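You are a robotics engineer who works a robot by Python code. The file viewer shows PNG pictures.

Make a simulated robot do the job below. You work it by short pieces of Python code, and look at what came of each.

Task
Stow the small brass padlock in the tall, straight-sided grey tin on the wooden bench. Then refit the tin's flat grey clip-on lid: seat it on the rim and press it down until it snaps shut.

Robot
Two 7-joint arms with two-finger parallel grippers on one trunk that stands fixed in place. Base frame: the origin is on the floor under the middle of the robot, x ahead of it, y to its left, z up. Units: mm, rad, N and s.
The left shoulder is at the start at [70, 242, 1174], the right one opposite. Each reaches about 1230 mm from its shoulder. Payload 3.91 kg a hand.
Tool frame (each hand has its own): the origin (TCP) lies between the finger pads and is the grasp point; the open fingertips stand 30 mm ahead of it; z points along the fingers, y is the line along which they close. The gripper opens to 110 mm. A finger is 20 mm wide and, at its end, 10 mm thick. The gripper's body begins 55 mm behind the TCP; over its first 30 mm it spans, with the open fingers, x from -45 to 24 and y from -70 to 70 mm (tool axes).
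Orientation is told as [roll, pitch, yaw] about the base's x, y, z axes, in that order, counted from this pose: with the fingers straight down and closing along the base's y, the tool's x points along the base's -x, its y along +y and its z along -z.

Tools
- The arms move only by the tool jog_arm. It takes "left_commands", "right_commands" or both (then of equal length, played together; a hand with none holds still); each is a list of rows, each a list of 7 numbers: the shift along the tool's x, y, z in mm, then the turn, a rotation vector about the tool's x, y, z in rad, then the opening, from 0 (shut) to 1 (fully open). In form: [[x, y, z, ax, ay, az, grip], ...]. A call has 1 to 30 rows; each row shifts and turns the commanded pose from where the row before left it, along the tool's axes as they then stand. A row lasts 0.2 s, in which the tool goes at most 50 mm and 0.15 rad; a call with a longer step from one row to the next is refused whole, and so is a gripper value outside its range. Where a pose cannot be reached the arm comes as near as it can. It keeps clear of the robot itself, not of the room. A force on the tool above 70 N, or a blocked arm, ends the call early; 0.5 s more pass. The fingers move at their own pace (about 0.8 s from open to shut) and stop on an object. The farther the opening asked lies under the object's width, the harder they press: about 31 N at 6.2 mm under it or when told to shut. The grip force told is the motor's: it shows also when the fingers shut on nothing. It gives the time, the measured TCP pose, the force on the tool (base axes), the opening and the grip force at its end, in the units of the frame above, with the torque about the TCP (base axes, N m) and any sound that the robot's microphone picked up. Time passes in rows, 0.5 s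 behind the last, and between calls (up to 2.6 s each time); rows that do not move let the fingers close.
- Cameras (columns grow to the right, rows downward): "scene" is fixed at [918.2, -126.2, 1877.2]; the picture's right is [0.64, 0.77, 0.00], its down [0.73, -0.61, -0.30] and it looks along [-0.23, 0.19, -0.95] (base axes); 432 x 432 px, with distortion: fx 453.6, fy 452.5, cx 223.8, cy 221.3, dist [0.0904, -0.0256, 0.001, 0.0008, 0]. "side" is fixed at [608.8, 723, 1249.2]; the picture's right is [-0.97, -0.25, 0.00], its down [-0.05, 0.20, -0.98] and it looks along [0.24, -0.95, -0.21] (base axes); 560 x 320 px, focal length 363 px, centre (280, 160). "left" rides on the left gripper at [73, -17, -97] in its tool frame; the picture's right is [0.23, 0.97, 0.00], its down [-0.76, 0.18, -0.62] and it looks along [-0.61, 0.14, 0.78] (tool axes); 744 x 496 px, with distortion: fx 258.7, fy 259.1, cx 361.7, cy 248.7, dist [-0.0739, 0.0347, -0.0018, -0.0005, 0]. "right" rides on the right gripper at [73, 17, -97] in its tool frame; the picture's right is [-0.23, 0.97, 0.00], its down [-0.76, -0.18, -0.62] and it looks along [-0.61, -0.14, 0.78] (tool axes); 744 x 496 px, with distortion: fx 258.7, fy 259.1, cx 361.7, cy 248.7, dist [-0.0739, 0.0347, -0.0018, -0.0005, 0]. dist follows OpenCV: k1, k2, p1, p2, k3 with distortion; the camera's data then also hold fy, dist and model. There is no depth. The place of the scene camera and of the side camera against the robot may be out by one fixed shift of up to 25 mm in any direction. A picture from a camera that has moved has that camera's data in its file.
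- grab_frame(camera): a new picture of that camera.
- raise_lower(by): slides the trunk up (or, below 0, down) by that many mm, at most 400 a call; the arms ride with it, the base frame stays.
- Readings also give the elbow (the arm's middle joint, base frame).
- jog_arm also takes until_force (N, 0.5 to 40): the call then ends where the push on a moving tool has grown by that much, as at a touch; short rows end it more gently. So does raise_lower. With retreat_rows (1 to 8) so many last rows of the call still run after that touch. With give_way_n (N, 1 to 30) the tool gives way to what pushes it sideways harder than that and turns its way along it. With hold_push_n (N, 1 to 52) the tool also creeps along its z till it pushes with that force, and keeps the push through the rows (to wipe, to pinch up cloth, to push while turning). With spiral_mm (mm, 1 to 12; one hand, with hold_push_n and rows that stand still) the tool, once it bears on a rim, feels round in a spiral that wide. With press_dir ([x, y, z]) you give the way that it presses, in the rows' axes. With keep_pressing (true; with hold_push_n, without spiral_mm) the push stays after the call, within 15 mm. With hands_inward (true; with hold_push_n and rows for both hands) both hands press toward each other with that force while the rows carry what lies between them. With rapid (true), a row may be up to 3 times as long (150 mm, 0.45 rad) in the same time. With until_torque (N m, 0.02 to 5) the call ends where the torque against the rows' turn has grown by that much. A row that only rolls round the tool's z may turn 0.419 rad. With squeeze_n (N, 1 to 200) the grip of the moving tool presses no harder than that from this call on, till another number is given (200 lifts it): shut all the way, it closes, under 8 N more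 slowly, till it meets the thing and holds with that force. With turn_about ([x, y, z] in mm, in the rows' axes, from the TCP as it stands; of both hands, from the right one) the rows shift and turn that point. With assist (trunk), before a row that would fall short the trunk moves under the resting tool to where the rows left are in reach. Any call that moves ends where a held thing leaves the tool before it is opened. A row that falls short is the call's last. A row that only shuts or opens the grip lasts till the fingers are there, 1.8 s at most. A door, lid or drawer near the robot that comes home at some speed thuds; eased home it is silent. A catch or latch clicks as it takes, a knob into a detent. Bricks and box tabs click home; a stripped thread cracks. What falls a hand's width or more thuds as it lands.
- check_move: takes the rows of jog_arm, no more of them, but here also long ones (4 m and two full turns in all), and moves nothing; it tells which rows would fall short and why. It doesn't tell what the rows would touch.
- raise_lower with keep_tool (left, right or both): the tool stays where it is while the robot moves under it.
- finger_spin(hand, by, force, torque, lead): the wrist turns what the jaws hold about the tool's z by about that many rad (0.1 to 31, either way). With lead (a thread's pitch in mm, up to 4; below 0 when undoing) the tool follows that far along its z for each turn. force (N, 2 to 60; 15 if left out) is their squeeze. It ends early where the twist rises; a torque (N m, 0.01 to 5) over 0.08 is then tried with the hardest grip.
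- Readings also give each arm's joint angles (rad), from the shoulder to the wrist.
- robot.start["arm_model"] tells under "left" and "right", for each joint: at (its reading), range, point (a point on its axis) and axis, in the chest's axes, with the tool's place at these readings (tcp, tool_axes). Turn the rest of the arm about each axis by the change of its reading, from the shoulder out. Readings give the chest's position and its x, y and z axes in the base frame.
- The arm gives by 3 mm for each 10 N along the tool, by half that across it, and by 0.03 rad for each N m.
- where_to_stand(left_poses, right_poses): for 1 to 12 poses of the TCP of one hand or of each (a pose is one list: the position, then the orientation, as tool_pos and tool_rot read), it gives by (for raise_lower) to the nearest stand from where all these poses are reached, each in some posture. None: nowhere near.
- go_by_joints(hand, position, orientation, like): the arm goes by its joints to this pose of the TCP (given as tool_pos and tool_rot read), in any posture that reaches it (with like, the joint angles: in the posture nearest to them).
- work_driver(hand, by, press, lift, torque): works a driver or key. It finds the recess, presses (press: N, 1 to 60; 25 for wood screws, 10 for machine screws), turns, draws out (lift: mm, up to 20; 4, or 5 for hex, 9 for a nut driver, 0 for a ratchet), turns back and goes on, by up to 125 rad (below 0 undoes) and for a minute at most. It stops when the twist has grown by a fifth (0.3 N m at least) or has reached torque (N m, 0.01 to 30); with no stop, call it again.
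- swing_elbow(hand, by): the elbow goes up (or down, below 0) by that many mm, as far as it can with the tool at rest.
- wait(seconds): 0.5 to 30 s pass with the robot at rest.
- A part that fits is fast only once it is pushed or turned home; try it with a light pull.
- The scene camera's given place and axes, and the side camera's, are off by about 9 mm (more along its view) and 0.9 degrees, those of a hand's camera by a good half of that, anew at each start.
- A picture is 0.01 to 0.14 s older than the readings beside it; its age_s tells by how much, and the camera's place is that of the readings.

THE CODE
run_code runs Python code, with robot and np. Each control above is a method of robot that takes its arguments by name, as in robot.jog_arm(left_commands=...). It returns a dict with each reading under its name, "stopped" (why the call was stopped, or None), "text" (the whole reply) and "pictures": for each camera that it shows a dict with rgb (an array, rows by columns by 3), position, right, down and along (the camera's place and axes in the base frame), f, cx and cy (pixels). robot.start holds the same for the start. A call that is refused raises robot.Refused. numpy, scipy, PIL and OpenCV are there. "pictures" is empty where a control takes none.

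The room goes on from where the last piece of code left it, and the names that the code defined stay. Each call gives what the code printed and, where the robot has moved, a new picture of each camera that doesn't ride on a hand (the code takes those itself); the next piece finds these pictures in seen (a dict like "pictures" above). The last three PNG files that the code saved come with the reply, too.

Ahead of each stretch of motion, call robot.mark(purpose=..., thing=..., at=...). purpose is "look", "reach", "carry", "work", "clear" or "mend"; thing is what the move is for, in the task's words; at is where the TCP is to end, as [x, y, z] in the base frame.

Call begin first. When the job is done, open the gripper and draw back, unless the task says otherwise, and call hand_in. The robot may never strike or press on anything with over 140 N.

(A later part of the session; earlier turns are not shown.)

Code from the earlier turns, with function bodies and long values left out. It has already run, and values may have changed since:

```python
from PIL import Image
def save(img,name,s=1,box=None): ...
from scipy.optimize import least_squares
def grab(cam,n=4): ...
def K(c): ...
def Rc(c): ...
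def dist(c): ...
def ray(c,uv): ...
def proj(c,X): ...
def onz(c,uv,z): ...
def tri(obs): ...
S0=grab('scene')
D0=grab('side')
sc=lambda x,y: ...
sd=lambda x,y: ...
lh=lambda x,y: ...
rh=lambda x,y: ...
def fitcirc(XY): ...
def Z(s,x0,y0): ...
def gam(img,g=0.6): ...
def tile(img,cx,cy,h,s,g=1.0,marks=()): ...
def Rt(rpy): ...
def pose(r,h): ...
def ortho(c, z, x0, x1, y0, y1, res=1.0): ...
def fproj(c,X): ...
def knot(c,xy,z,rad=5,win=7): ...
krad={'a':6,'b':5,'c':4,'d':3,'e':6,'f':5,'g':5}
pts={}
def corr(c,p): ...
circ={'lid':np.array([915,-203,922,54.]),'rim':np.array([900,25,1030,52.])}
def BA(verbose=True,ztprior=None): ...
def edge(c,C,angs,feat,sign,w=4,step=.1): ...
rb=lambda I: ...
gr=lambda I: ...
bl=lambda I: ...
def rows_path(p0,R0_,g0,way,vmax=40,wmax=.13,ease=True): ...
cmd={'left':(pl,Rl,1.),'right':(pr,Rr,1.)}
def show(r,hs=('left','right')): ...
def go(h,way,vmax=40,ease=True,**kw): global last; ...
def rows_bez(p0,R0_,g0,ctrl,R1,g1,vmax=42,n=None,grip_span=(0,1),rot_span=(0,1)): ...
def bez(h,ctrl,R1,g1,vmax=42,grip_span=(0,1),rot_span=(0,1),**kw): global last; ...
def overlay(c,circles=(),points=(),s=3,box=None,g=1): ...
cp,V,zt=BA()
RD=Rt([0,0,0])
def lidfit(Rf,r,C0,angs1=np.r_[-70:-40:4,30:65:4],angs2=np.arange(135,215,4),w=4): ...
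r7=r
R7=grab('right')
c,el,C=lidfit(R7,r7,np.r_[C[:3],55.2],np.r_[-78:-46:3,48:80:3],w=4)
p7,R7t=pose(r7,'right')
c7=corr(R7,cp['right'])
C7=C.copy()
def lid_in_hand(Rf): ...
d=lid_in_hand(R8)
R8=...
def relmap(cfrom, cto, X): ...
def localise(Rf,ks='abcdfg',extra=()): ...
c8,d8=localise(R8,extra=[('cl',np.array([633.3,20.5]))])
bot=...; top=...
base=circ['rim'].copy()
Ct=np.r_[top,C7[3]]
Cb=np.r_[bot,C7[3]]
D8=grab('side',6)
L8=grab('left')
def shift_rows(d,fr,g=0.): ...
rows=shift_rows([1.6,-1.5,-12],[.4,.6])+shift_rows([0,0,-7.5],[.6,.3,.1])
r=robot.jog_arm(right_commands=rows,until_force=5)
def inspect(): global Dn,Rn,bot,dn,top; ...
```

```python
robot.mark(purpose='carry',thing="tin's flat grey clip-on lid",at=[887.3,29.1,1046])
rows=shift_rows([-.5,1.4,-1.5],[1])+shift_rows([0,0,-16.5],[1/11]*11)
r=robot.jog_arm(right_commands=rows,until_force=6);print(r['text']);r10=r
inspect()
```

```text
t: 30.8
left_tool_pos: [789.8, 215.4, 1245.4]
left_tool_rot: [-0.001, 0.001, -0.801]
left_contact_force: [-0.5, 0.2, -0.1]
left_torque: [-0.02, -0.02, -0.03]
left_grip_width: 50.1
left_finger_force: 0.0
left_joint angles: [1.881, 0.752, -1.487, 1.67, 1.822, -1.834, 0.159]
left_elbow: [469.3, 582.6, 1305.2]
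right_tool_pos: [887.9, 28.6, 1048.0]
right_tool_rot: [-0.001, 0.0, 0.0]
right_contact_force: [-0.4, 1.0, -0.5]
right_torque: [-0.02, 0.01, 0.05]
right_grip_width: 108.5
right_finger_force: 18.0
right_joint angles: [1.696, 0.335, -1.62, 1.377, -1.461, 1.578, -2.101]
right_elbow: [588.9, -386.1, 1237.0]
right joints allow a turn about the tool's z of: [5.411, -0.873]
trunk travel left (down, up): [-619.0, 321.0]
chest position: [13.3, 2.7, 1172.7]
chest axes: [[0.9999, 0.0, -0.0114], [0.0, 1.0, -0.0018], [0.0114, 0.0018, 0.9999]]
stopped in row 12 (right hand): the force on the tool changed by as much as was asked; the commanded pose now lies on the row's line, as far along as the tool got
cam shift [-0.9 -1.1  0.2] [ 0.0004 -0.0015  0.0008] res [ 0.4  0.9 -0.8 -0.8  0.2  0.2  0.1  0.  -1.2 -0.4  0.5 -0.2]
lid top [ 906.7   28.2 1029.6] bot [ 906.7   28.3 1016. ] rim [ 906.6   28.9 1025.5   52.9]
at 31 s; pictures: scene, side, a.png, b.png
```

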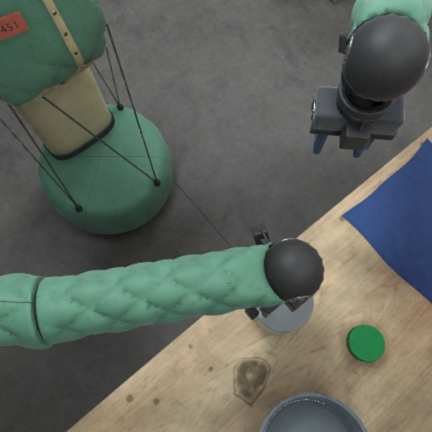

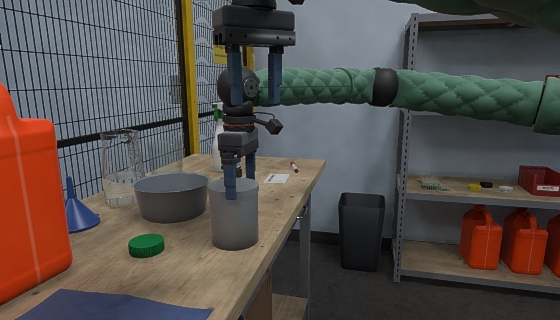

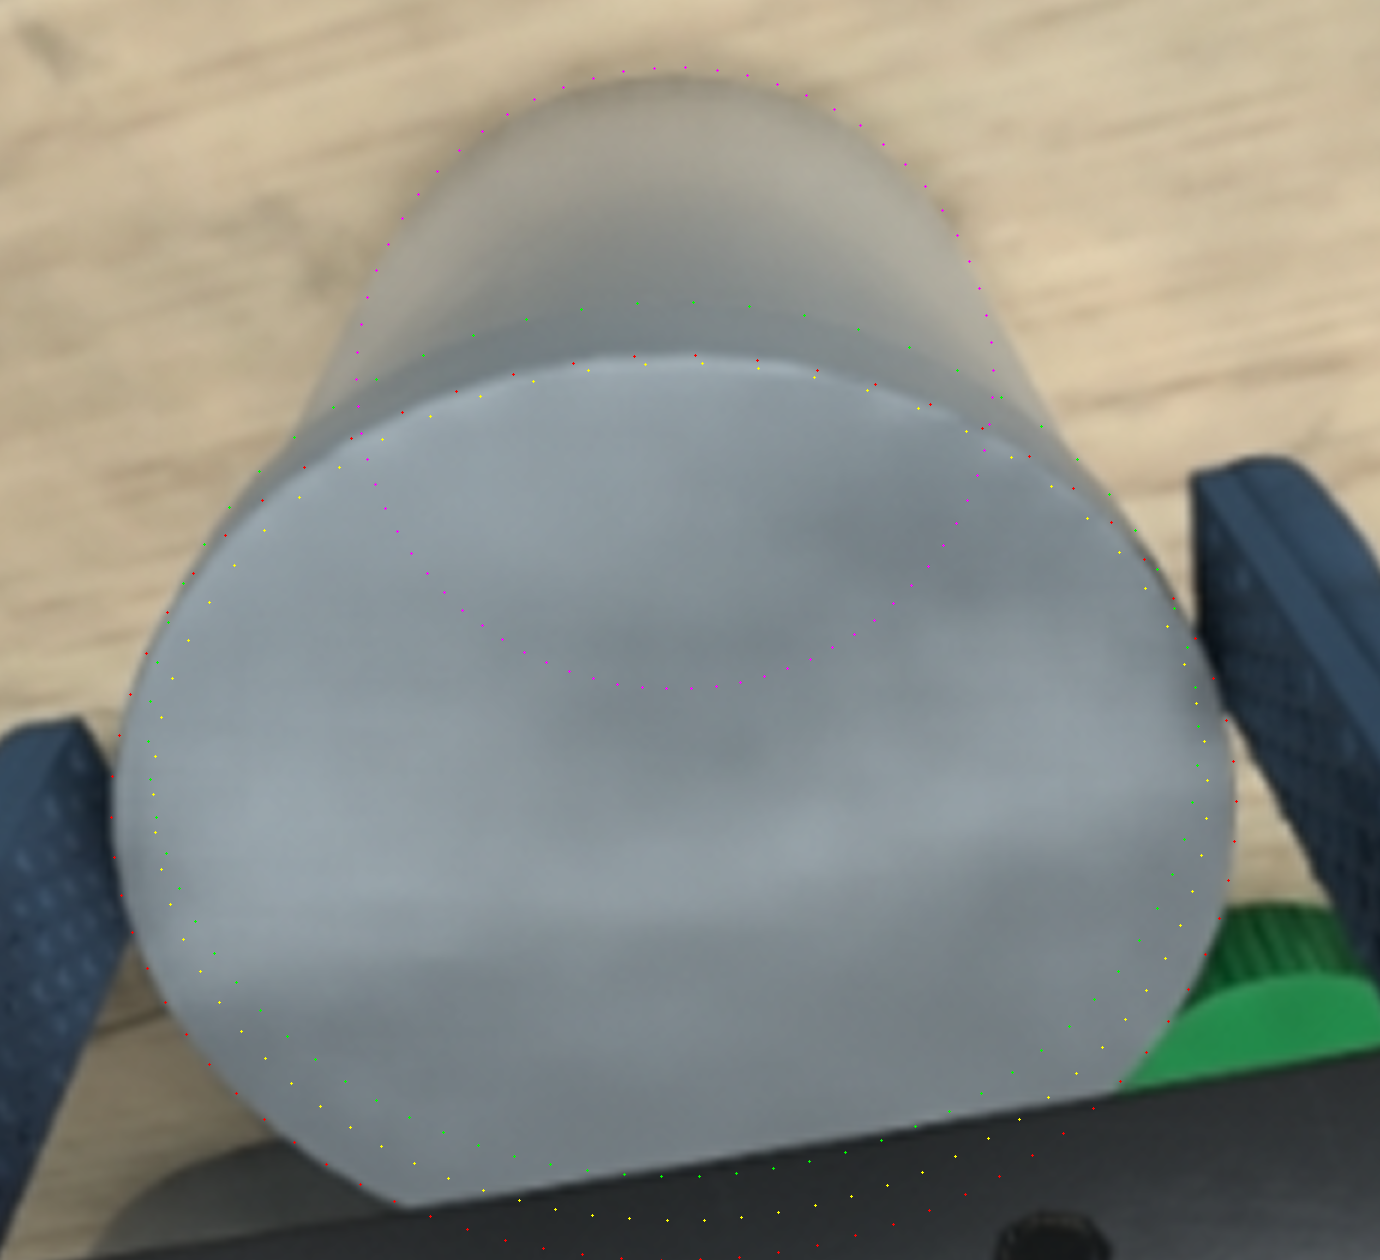

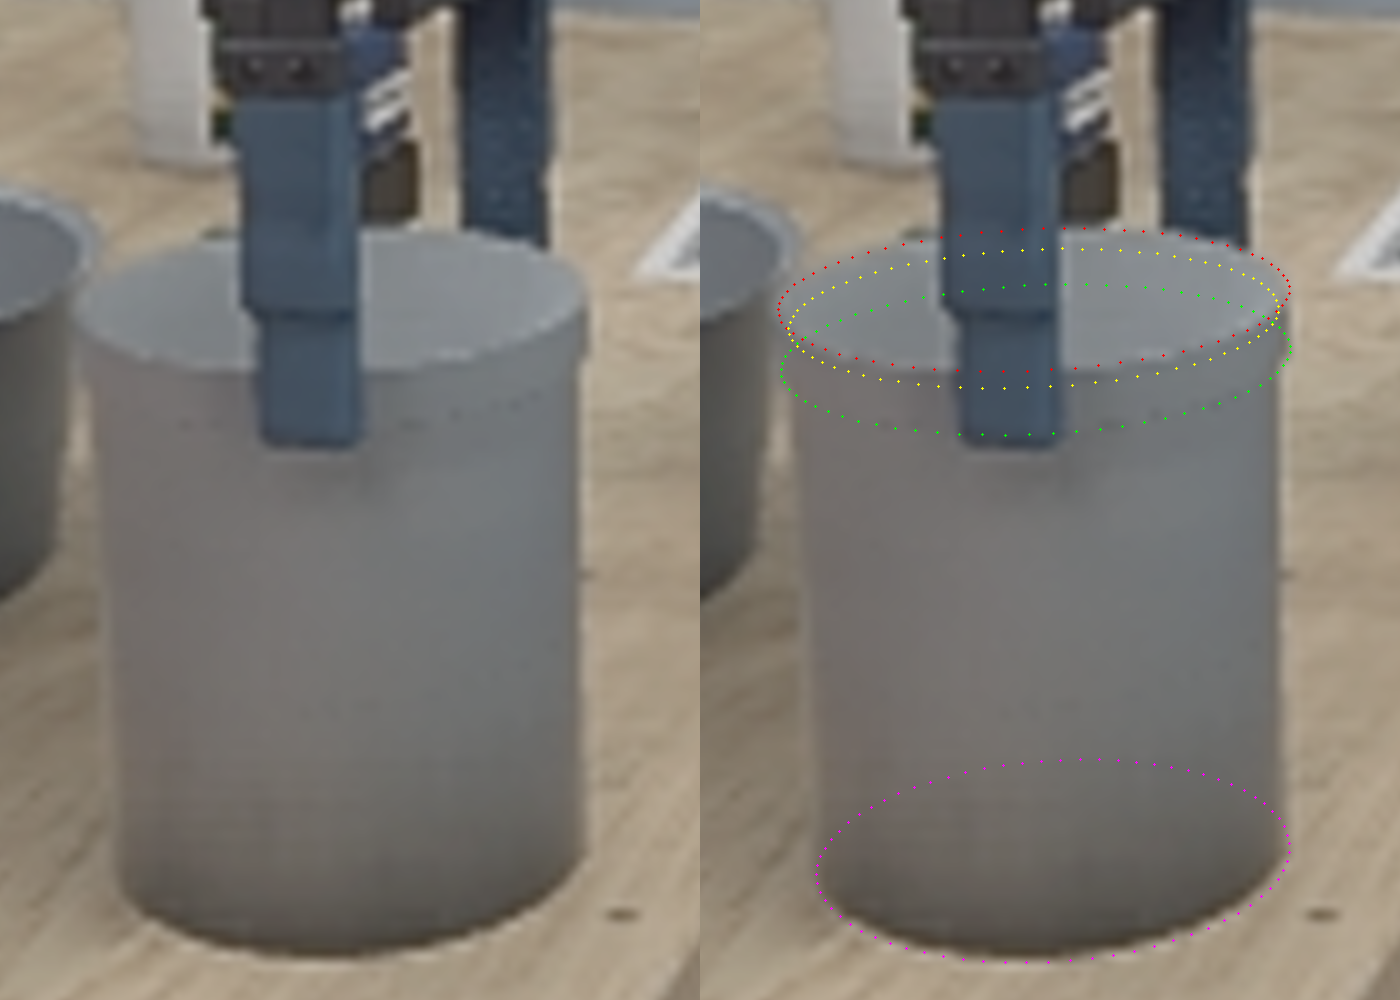

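```python
robot.mark(purpose='work',thing="tin's flat grey clip-on lid",at=[887.9,28.8,1045])
rows=shift_rows([0,0,-12],[1/6]*6)+shift_rows([0,0,0],[0,0])
r=robot.jog_arm(right_commands=rows,until_force=38,squeeze_n=200);print(r['text']);r11=r
inspect()
```

```text
t: 32.5
left_tool_pos: [787.3, 215.4, 1246.6]
left_tool_rot: [-0.001, 0.001, -0.801]
left_contact_force: [-0.9, -0.2, -0.1]
left_mean force: [-0.15, 0.31, -0.14]
left_torque: [-0.02, 0.0, 0.0]
left_grip_width: 50.1
left_finger_force: 0.1
left_joint angles: [1.878, 0.75, -1.489, 1.663, 1.82, -1.833, 0.155]
left_elbow: [471.9, 585.7, 1303.2]
right_tool_pos: [885.7, 29.0, 1042.2]
right_tool_rot: [-0.006, -0.003, 0.001]
right_contact_force: [-7.0, -0.9, 21.0]
right_mean force: [-6.46, -1.28, 20.4]
right_torque: [-0.19, -0.06, 0.01]
right_grip_width: 107.5
right_finger_force: 28.0
right_joint angles: [1.689, 0.332, -1.625, 1.372, -1.47, 1.576, -2.105]
right_elbow: [588.9, -382.9, 1236.6]
right joints allow a turn about the tool's z of: [5.411, -0.873]
trunk travel left (down, up): [-619.0, 321.0]
chest position: [9.8, 1.9, 1173.3]
chest axes: [[1.0, 0.0, -0.0084], [0.0, 1.0, -0.0017], [0.0084, 0.0017, 1.0]]
heard: snap
cam shift [ 0.  -2.1  0. ] [-0.     -0.0005 -0.0004] res [ 0.3  0.8 -0.7 -0.7  0.2 -0.  -0.1  0.1 -1.1 -0.6  1.4  0.4]
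lid top [ 905.5   28.9 1025.2] bot [ 905.5   28.8 1011.6] rim [ 906.6   28.9 1025.5   52.9]
at 33 s; pictures: scene, side, a.png, b.png
```

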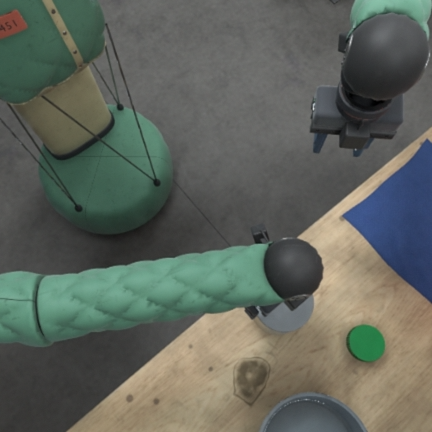

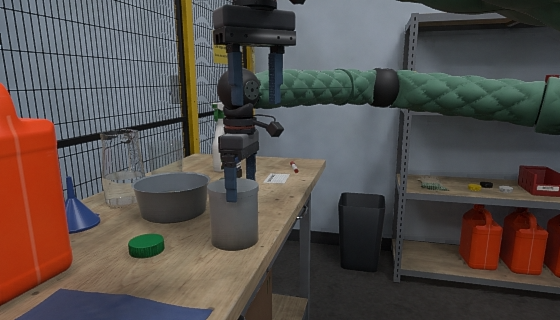

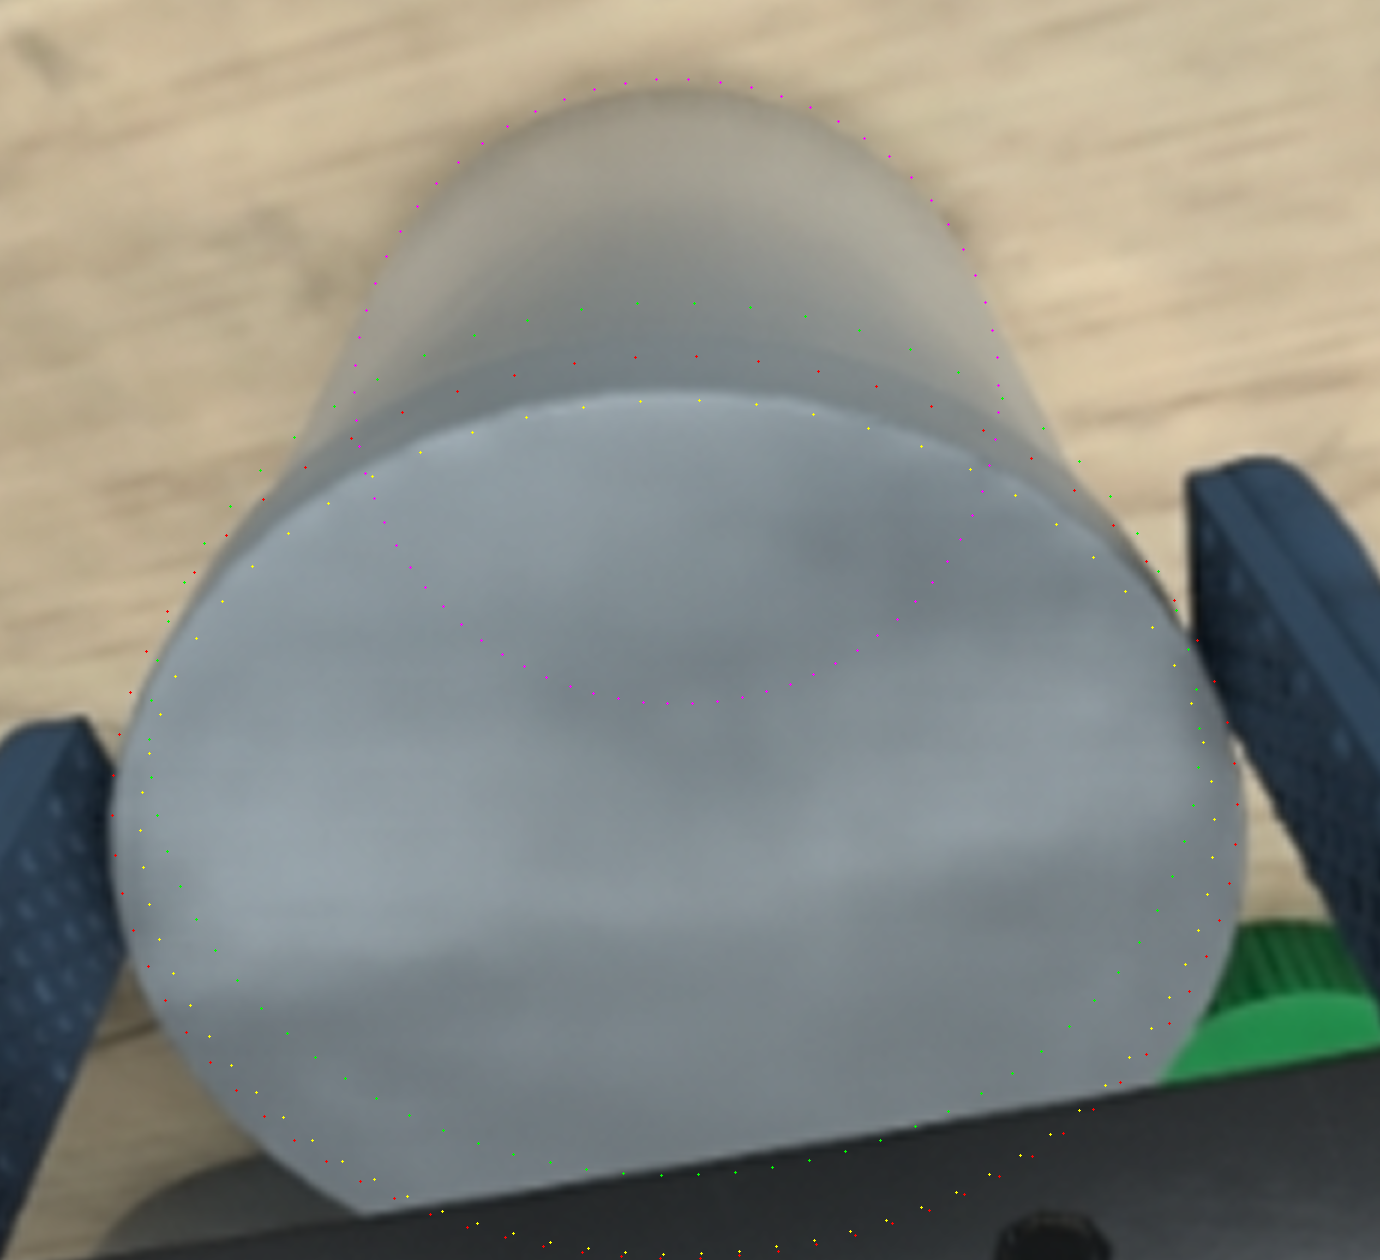

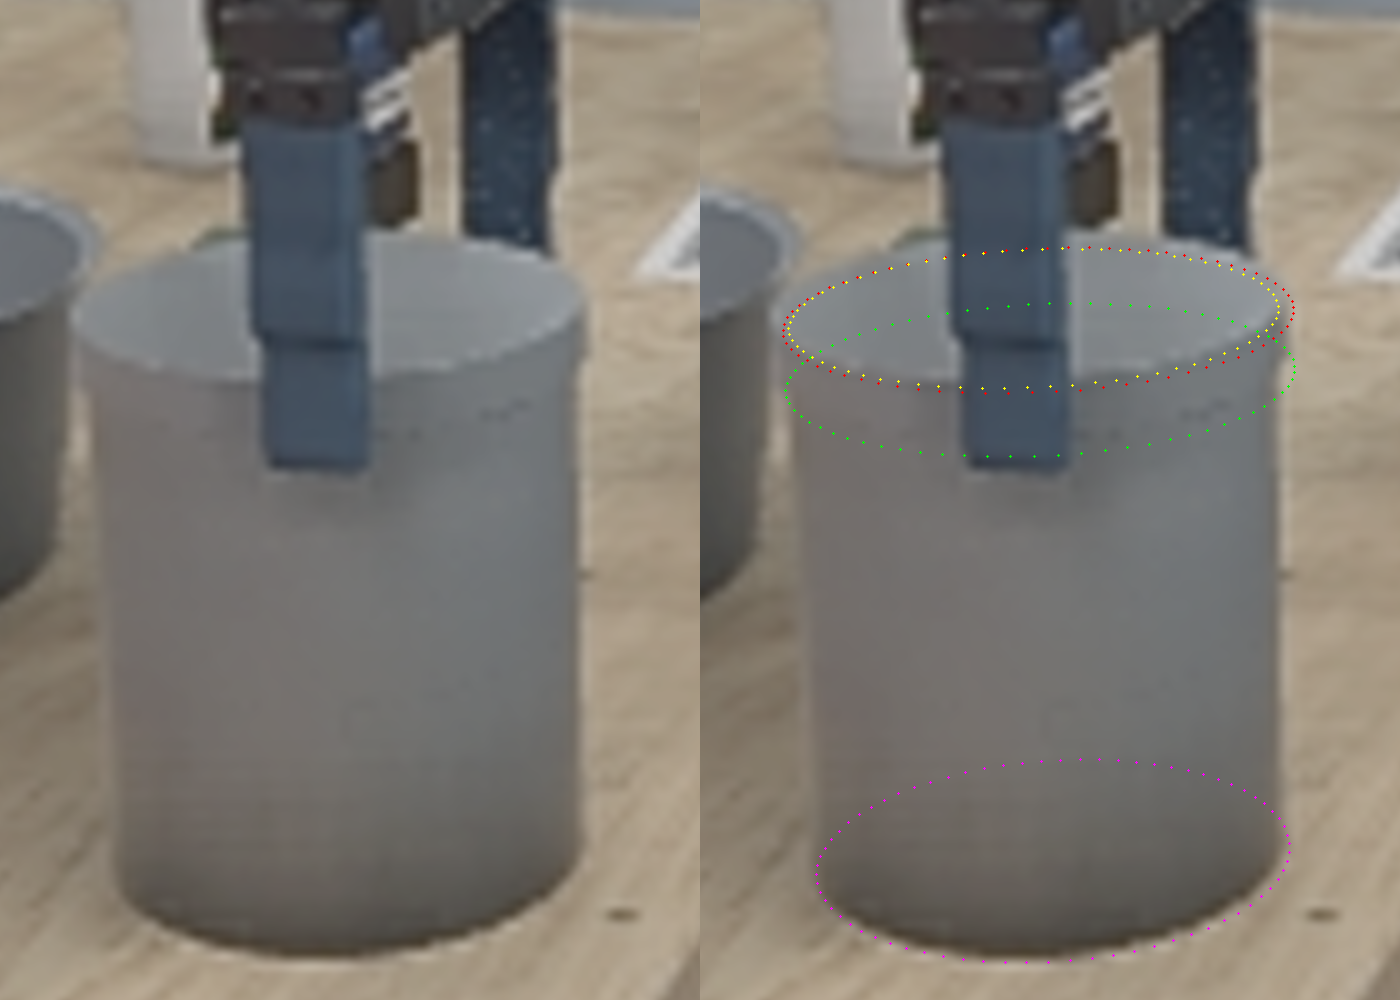

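```python
D11=Dn
robot.mark(purpose='work',thing="tin's flat grey clip-on lid",at=[888,29,1049])
rows=shift_rows([0,0,13],[.3,.3,.25,.15])+shift_rows([0,0,0],[0]*4)
r=robot.jog_arm(right_commands=rows,squeeze_n=22);print(r['text']);r12=r
inspect()
save(np.hstack([gam(d['rgb'][160:260,195:275],.7) for d in(D11,Dn)]),'c.png',9)
```

```text
t: 34.2
left_tool_pos: [788.5, 215.7, 1246.4]
left_tool_rot: [-0.001, 0.001, -0.801]
left_contact_force: [0.4, -0.1, -0.8]
left_mean force: [-0.19, 0.02, -0.01]
left_torque: [-0.01, 0.02, 0.0]
left_grip_width: 50.1
left_finger_force: 0.1
left_joint angles: [1.881, 0.754, -1.487, 1.67, 1.822, -1.834, 0.161]
left_elbow: [468.5, 586.3, 1304.0]
right_tool_pos: [887.8, 28.4, 1046.4]
right_tool_rot: [0.0, 0.0, -0.001]
right_contact_force: [0.0, -0.3, -3.0]
right_mean force: [-0.03, 0.28, -2.41]
right_torque: [-0.01, 0.08, -0.03]
right_grip_width: 107.9
right_finger_force: 19.1
right_joint angles: [1.693, 0.337, -1.62, 1.381, -1.464, 1.578, -2.101]
right_elbow: [590.6, -385.1, 1237.1]
right joints allow a turn about the tool's z of: [5.411, -0.873]
trunk travel left (down, up): [-619.0, 321.0]
chest position: [13.5, 2.2, 1172.1]
chest axes: [[0.9999, 0.0, -0.0117], [0.0, 1.0, -0.0018], [0.0117, 0.0018, 0.9999]]
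cam shift [-1.2 -0.6  0.1] [ 0.0009 -0.0004 -0.0006] res [-0.2  0.5 -0.6 -1.   0.6  0.4 -0.2 -0.1 -0.5 -0.3  1.7  0.2]
lid top [ 906.3   28.2 1028. ] bot [ 906.3   28.2 1014.4] rim [ 906.6   28.9 1025.5   52.9]
at 34 s; pictures: scene, side, a.png, b.png, c.png
```

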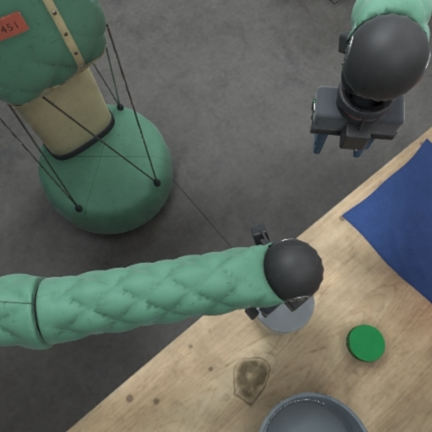

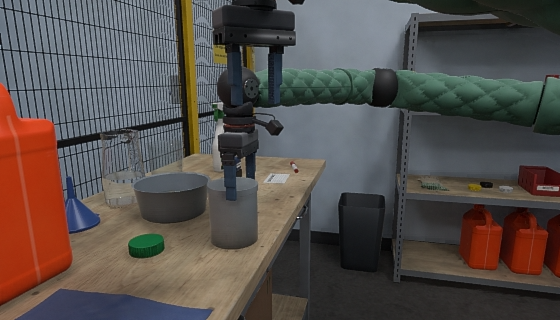

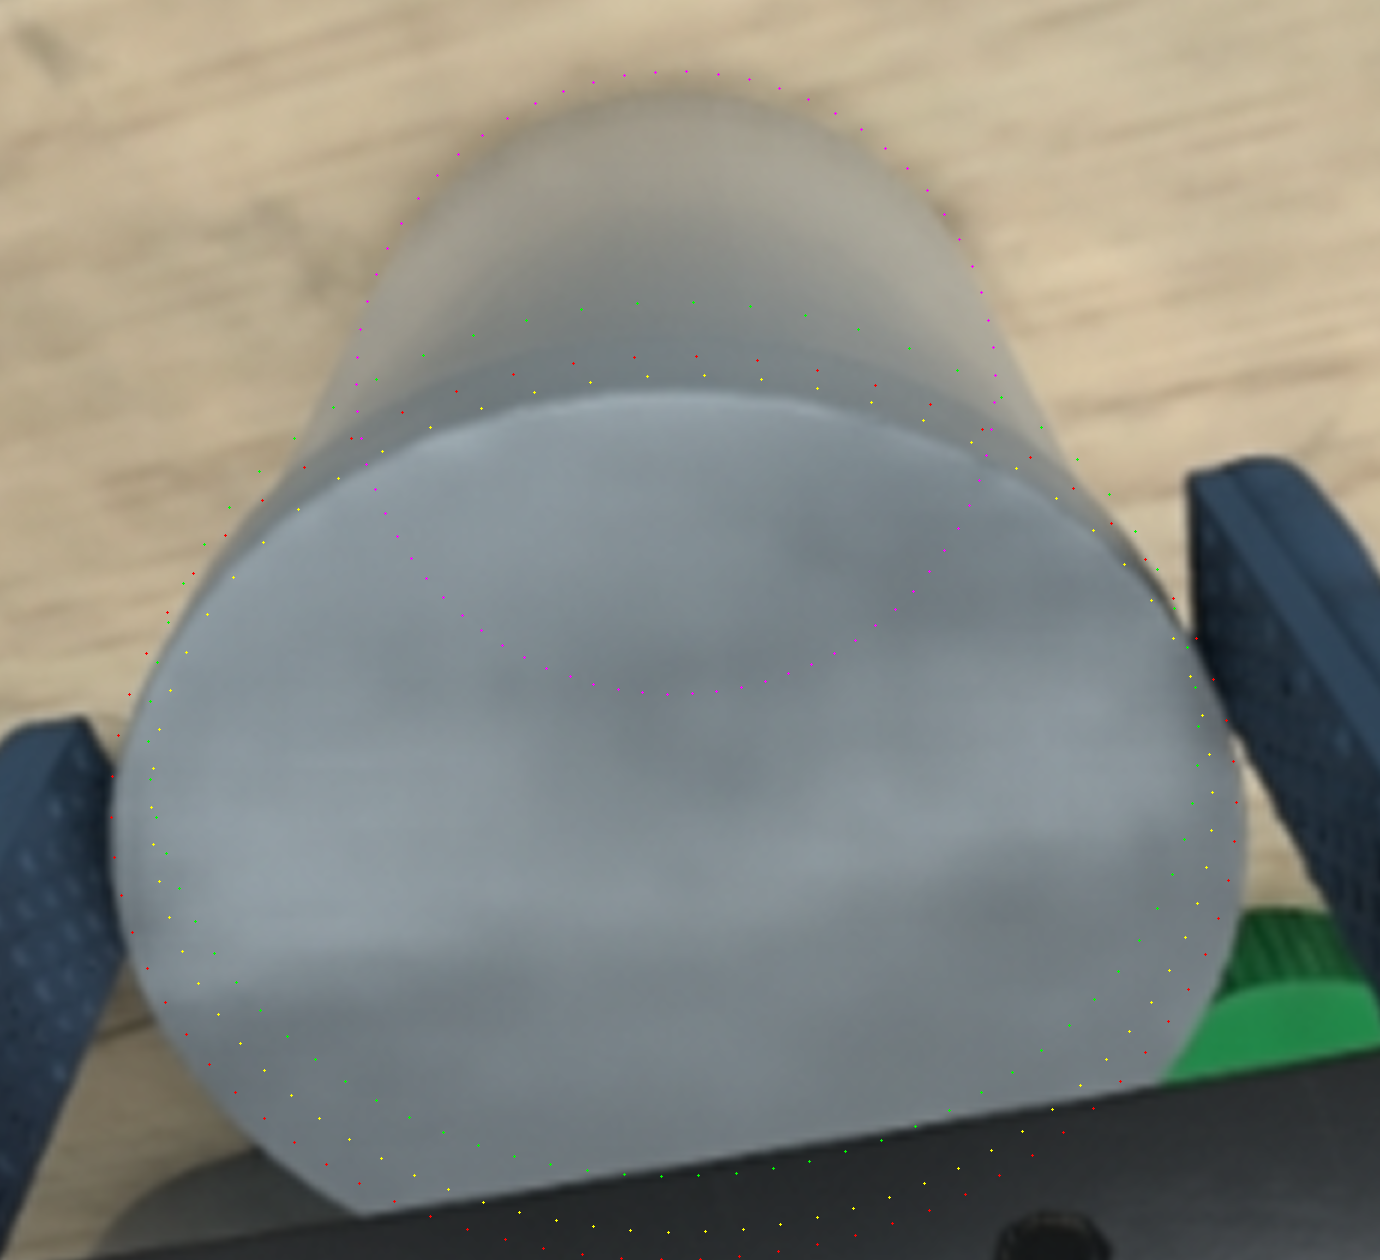

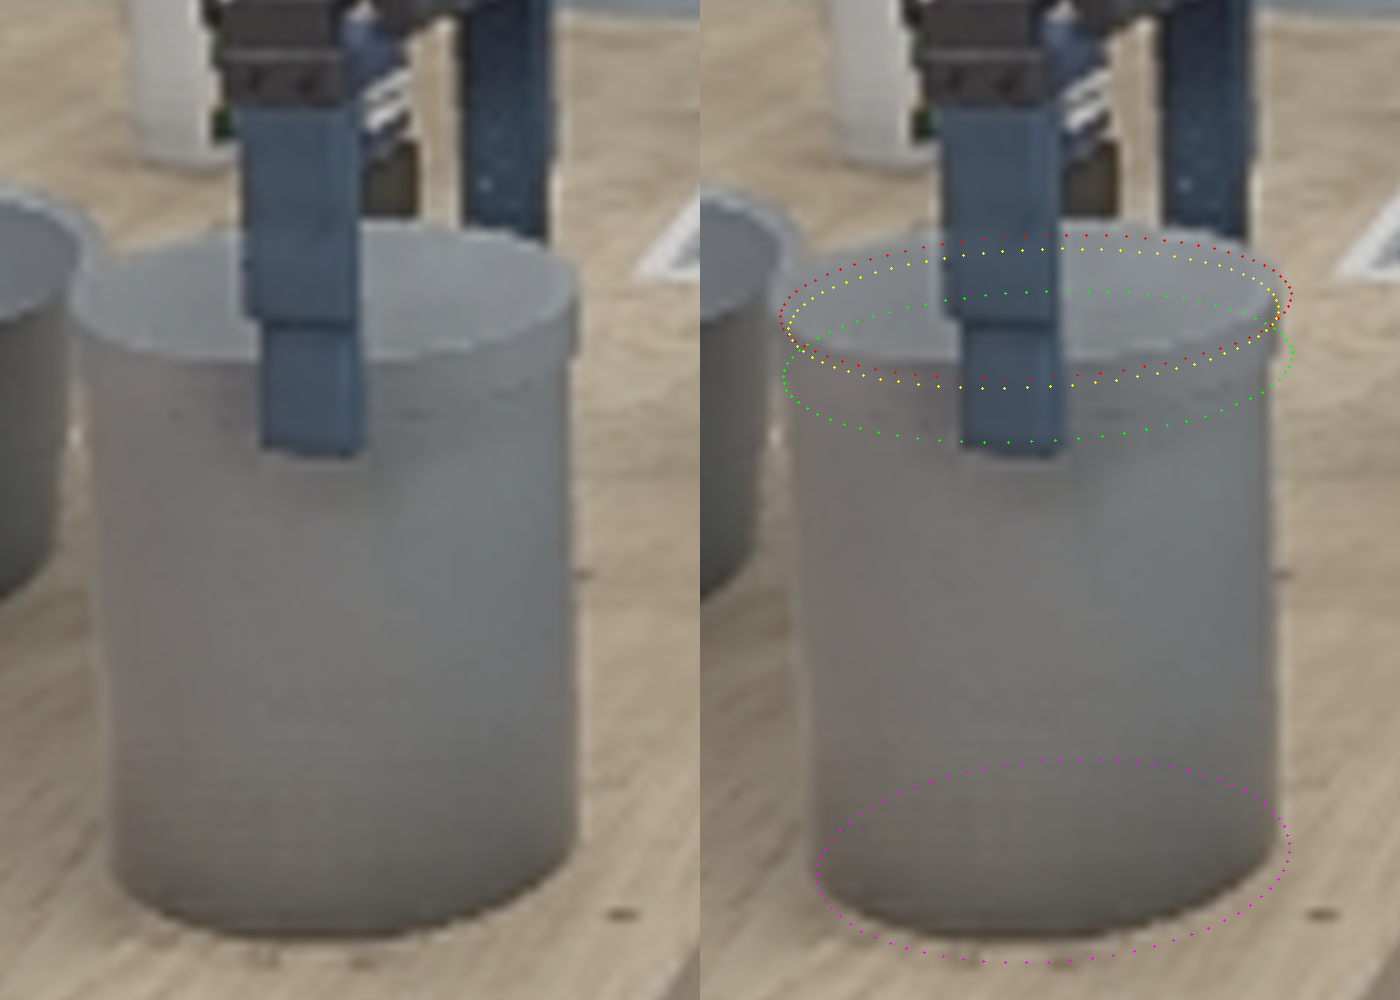

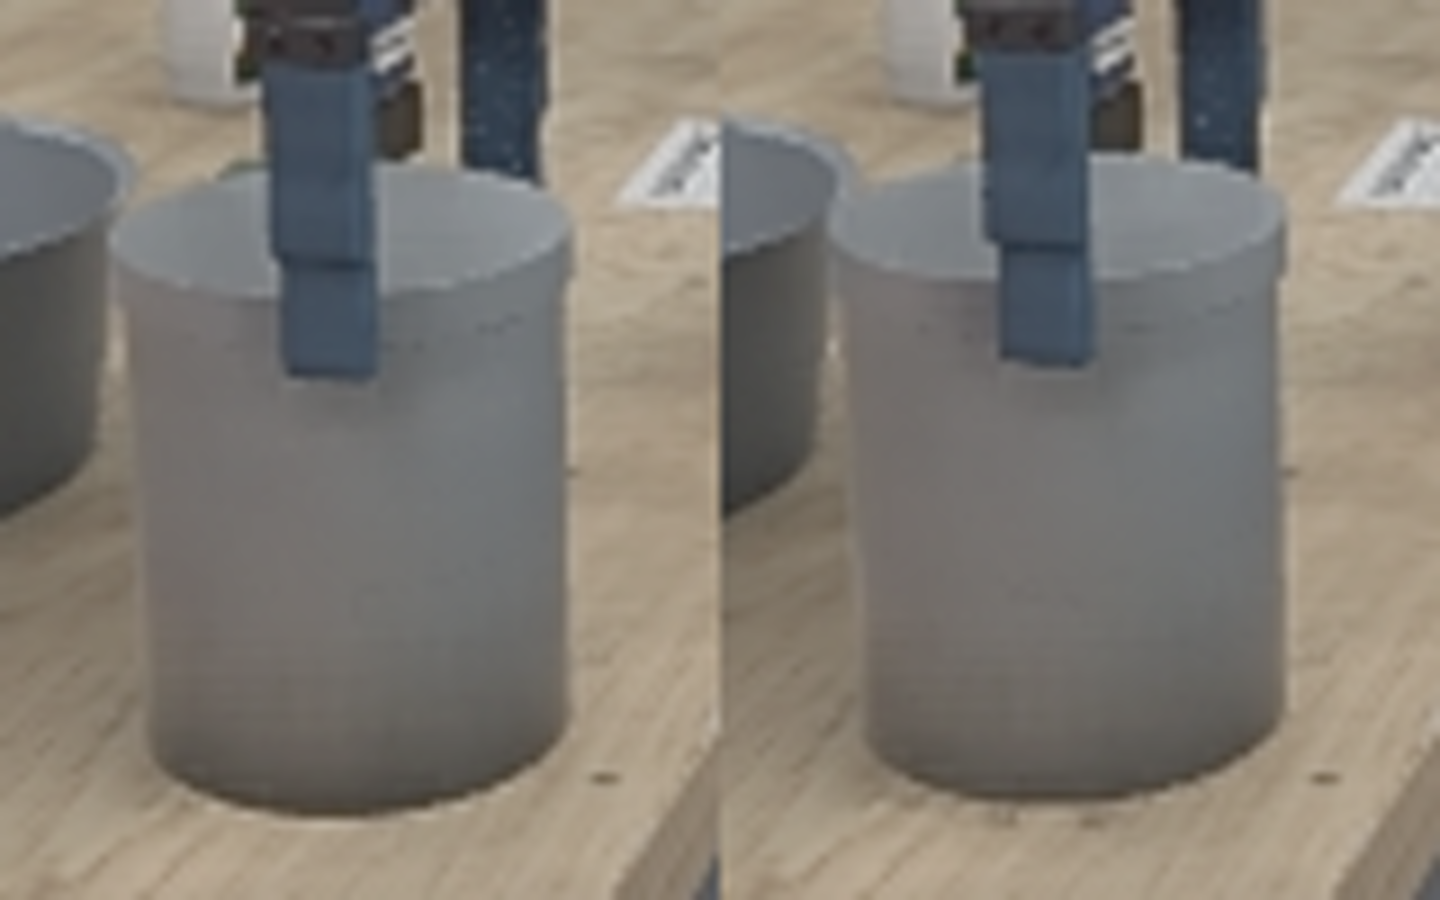

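```python
robot.mark(purpose='carry',thing="grey tin",at=[887.8,28.4,1042.5])
r=robot.jog_arm(right_commands=shift_rows([0,0,-7],[.35,.25,.2,.2]),until_force=5);show(r,['right'])
assert r['right_tool_pos'][2]<1044.5
p,_=pose(r,'right')
end=[790,-110,1190]
robot.mark(purpose='clear',thing="tin's flat grey clip-on lid",at=end)
rows,B=rows_bez(p,RD,1,[p+[-75,0,10],p+[-85,0,70],end],RD,1,vmax=36)
print(B[::25].round(0)[:10])
r=robot.jog_arm(right_commands=[[0,0,0,0,0,0,1],[0,0,0,0,0,0,1]]+rows);print(r['text'])
Sf=grab('scene');Df=grab('side',6);Rf=grab('right')
c=corr(Rf,cp['right'])
save(np.hstack([S0['rgb'][200:,150:],Sf['rgb'][200:,150:]]),'a.png',3)
save(np.hstack([gam(d['rgb'][150:300,120:310],.7) for d in(D0,Df)]),'b.png',4)
save(Rf['rgb'],'c.png',2)
```

```text
t 35.7 stopped: stopped in row 4 (right hand): the force on the tool changed by as much as was asked; the commanded pose now lies on the row's line, as far along as the tool got []
right [887.9, 27.3, 1043.0] [-0.002, -0.002, -0.001] F [-0.1, 1.4, 1.5] T [-0.09, -0.02, -0.02] w 107.9 18.6 q [1.691, 0.337, -1.621, 1.381, -1.47, 1.576, -2.1] el [588.2, -387.8, 1235.7]
[[ 888.   27. 1043.]
 [ 875.   27. 1045.]
 [ 863.   27. 1049.]
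 [ 852.   26. 1054.]
 [ 843.   25. 1059.]
 [ 834.   23. 1066.]
 [ 827.   20. 1074.]
 [ 821.   16. 1082.]
 [ 816.   10. 1092.]
 [ 811.    3. 1102.]]
t: 39.2
left_tool_pos: [788.1, 215.6, 1246.2]
left_tool_rot: [-0.001, 0.001, -0.801]
left_contact_force: [-0.3, 0.0, 0.1]
left_torque: [0.03, -0.01, 0.01]
left_grip_width: 50.1
left_finger_force: 0.0
left_joint angles: [1.88, 0.756, -1.487, 1.669, 1.82, -1.833, 0.157]
left_elbow: [468.6, 585.7, 1304.4]
right_tool_pos: [790.2, -108.0, 1190.6]
right_tool_rot: [-0.003, -0.002, 0.0]
right_contact_force: [0.3, -0.1, 0.6]
right_torque: [0.0, 0.0, -0.01]
right_grip_width: 110.1
right_finger_force: 0.0
right_joint angles: [1.836, 0.62, -1.527, 1.682, -1.342, 1.738, -2.056]
right_elbow: [513.2, -525.0, 1296.1]
right joints allow a turn about the tool's z of: [5.411, -0.873]
trunk travel left (down, up): [-619.0, 321.0]
chest position: [13.1, 1.0, 1172.0]
chest axes: [[0.9999, -0.0001, -0.0106], [0.0001, 1.0, -0.0007], [0.0106, 0.0007, 0.9999]]
at 39 s; pictures: scene, side, a.png, b.png, c.png
```

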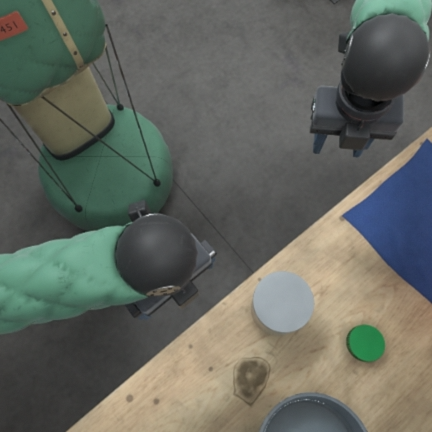

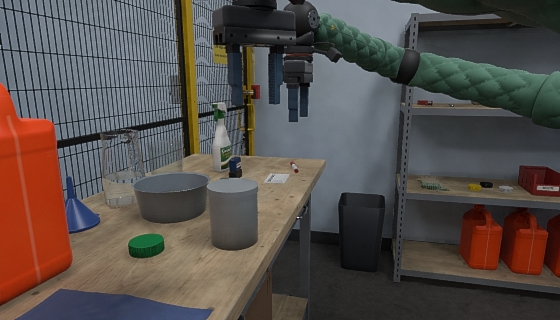

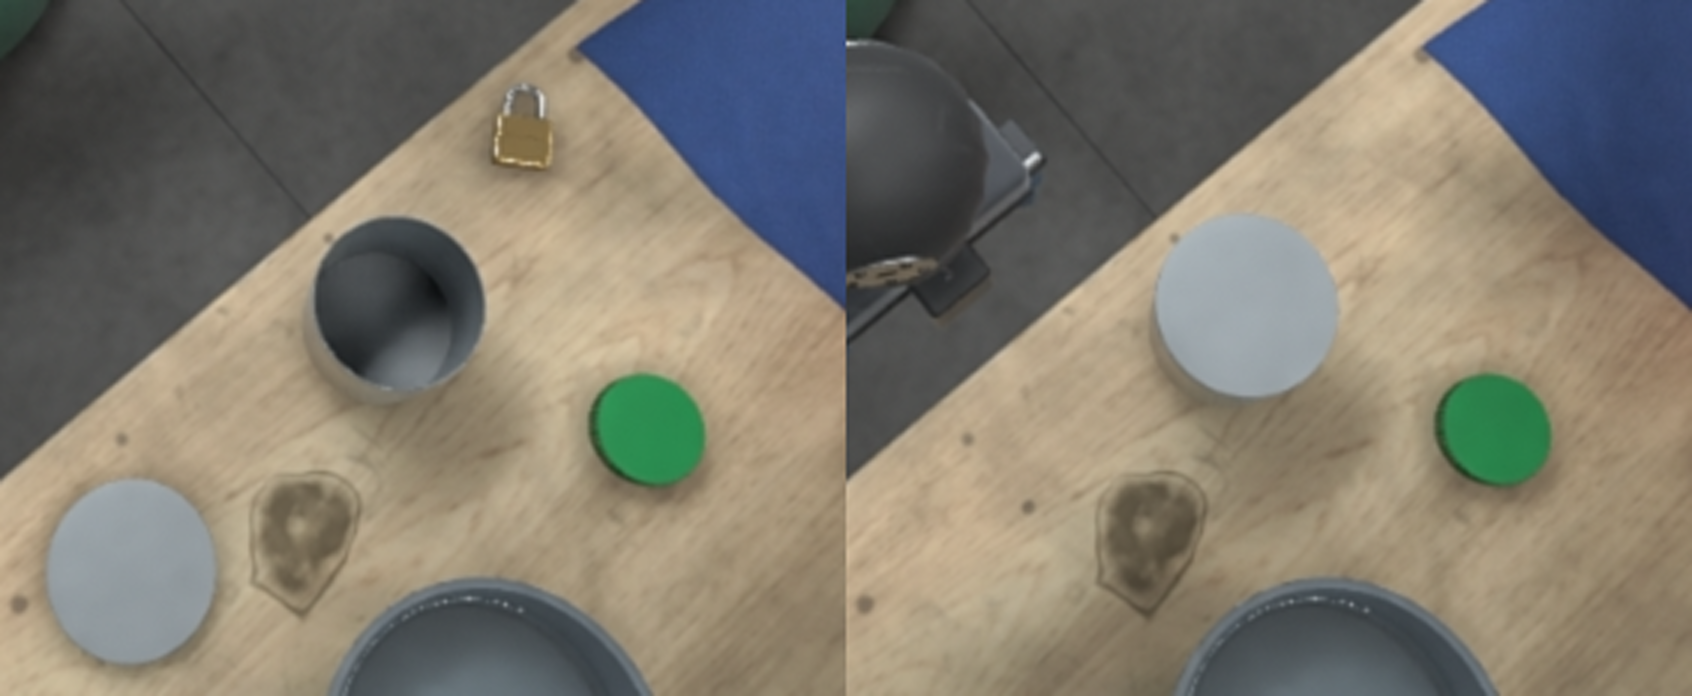

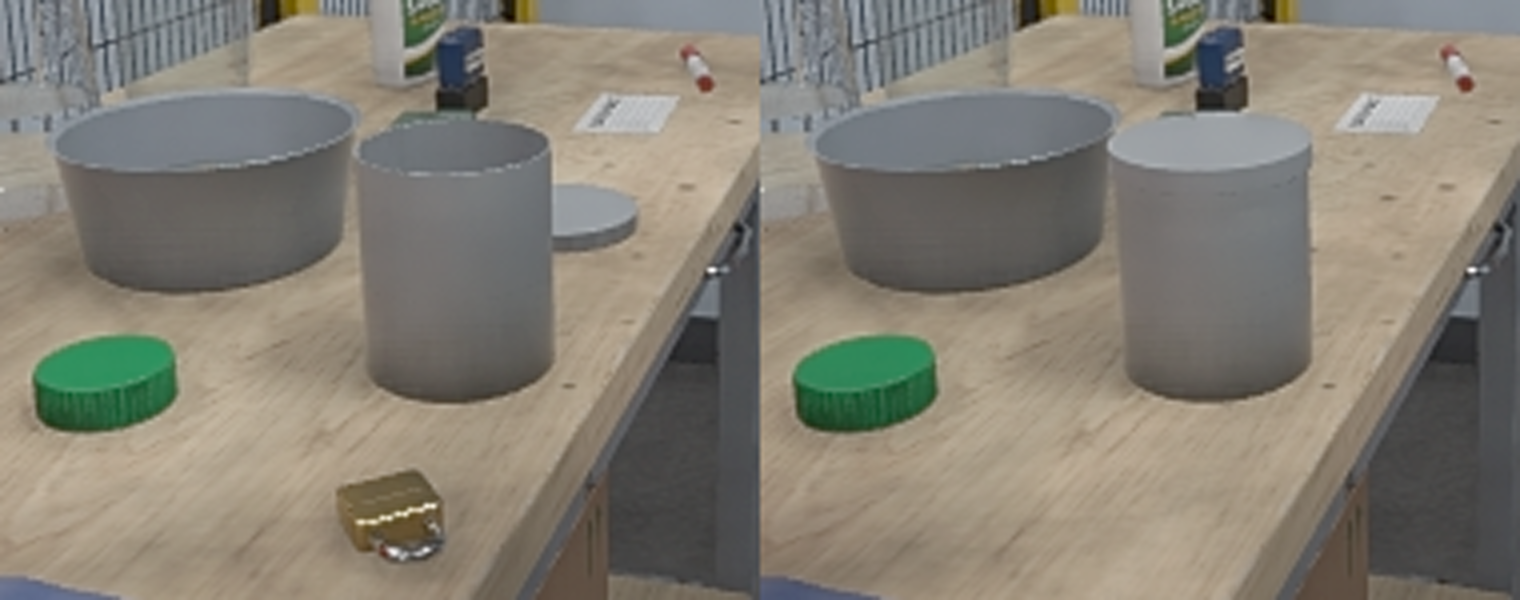

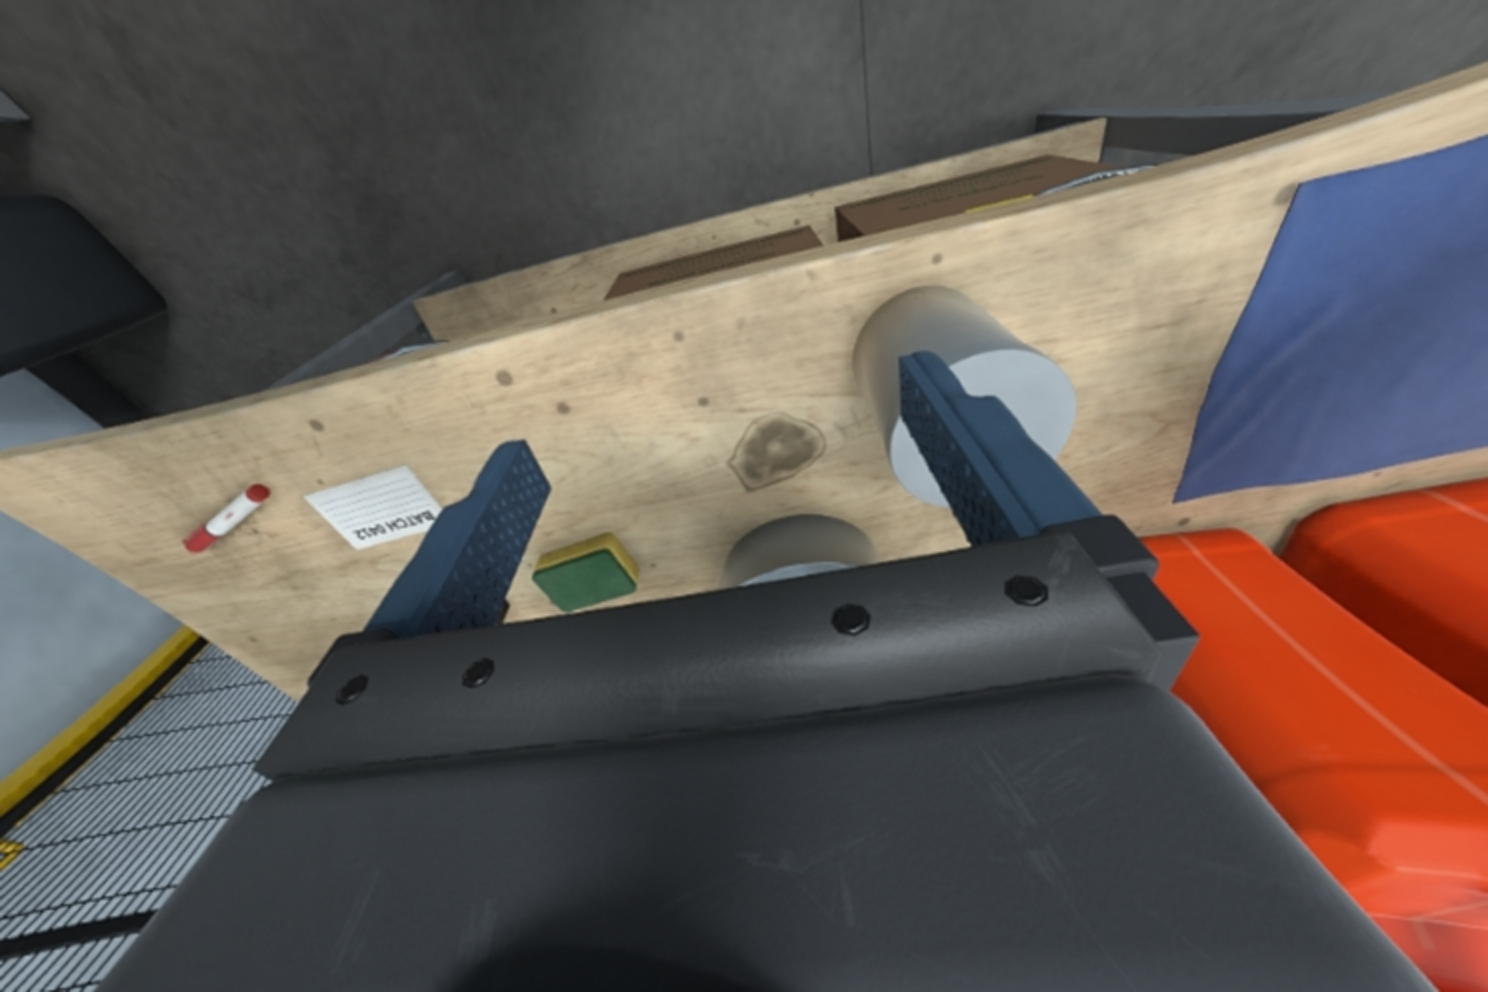

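Request:
hand_in()

```text
Handed in.
```

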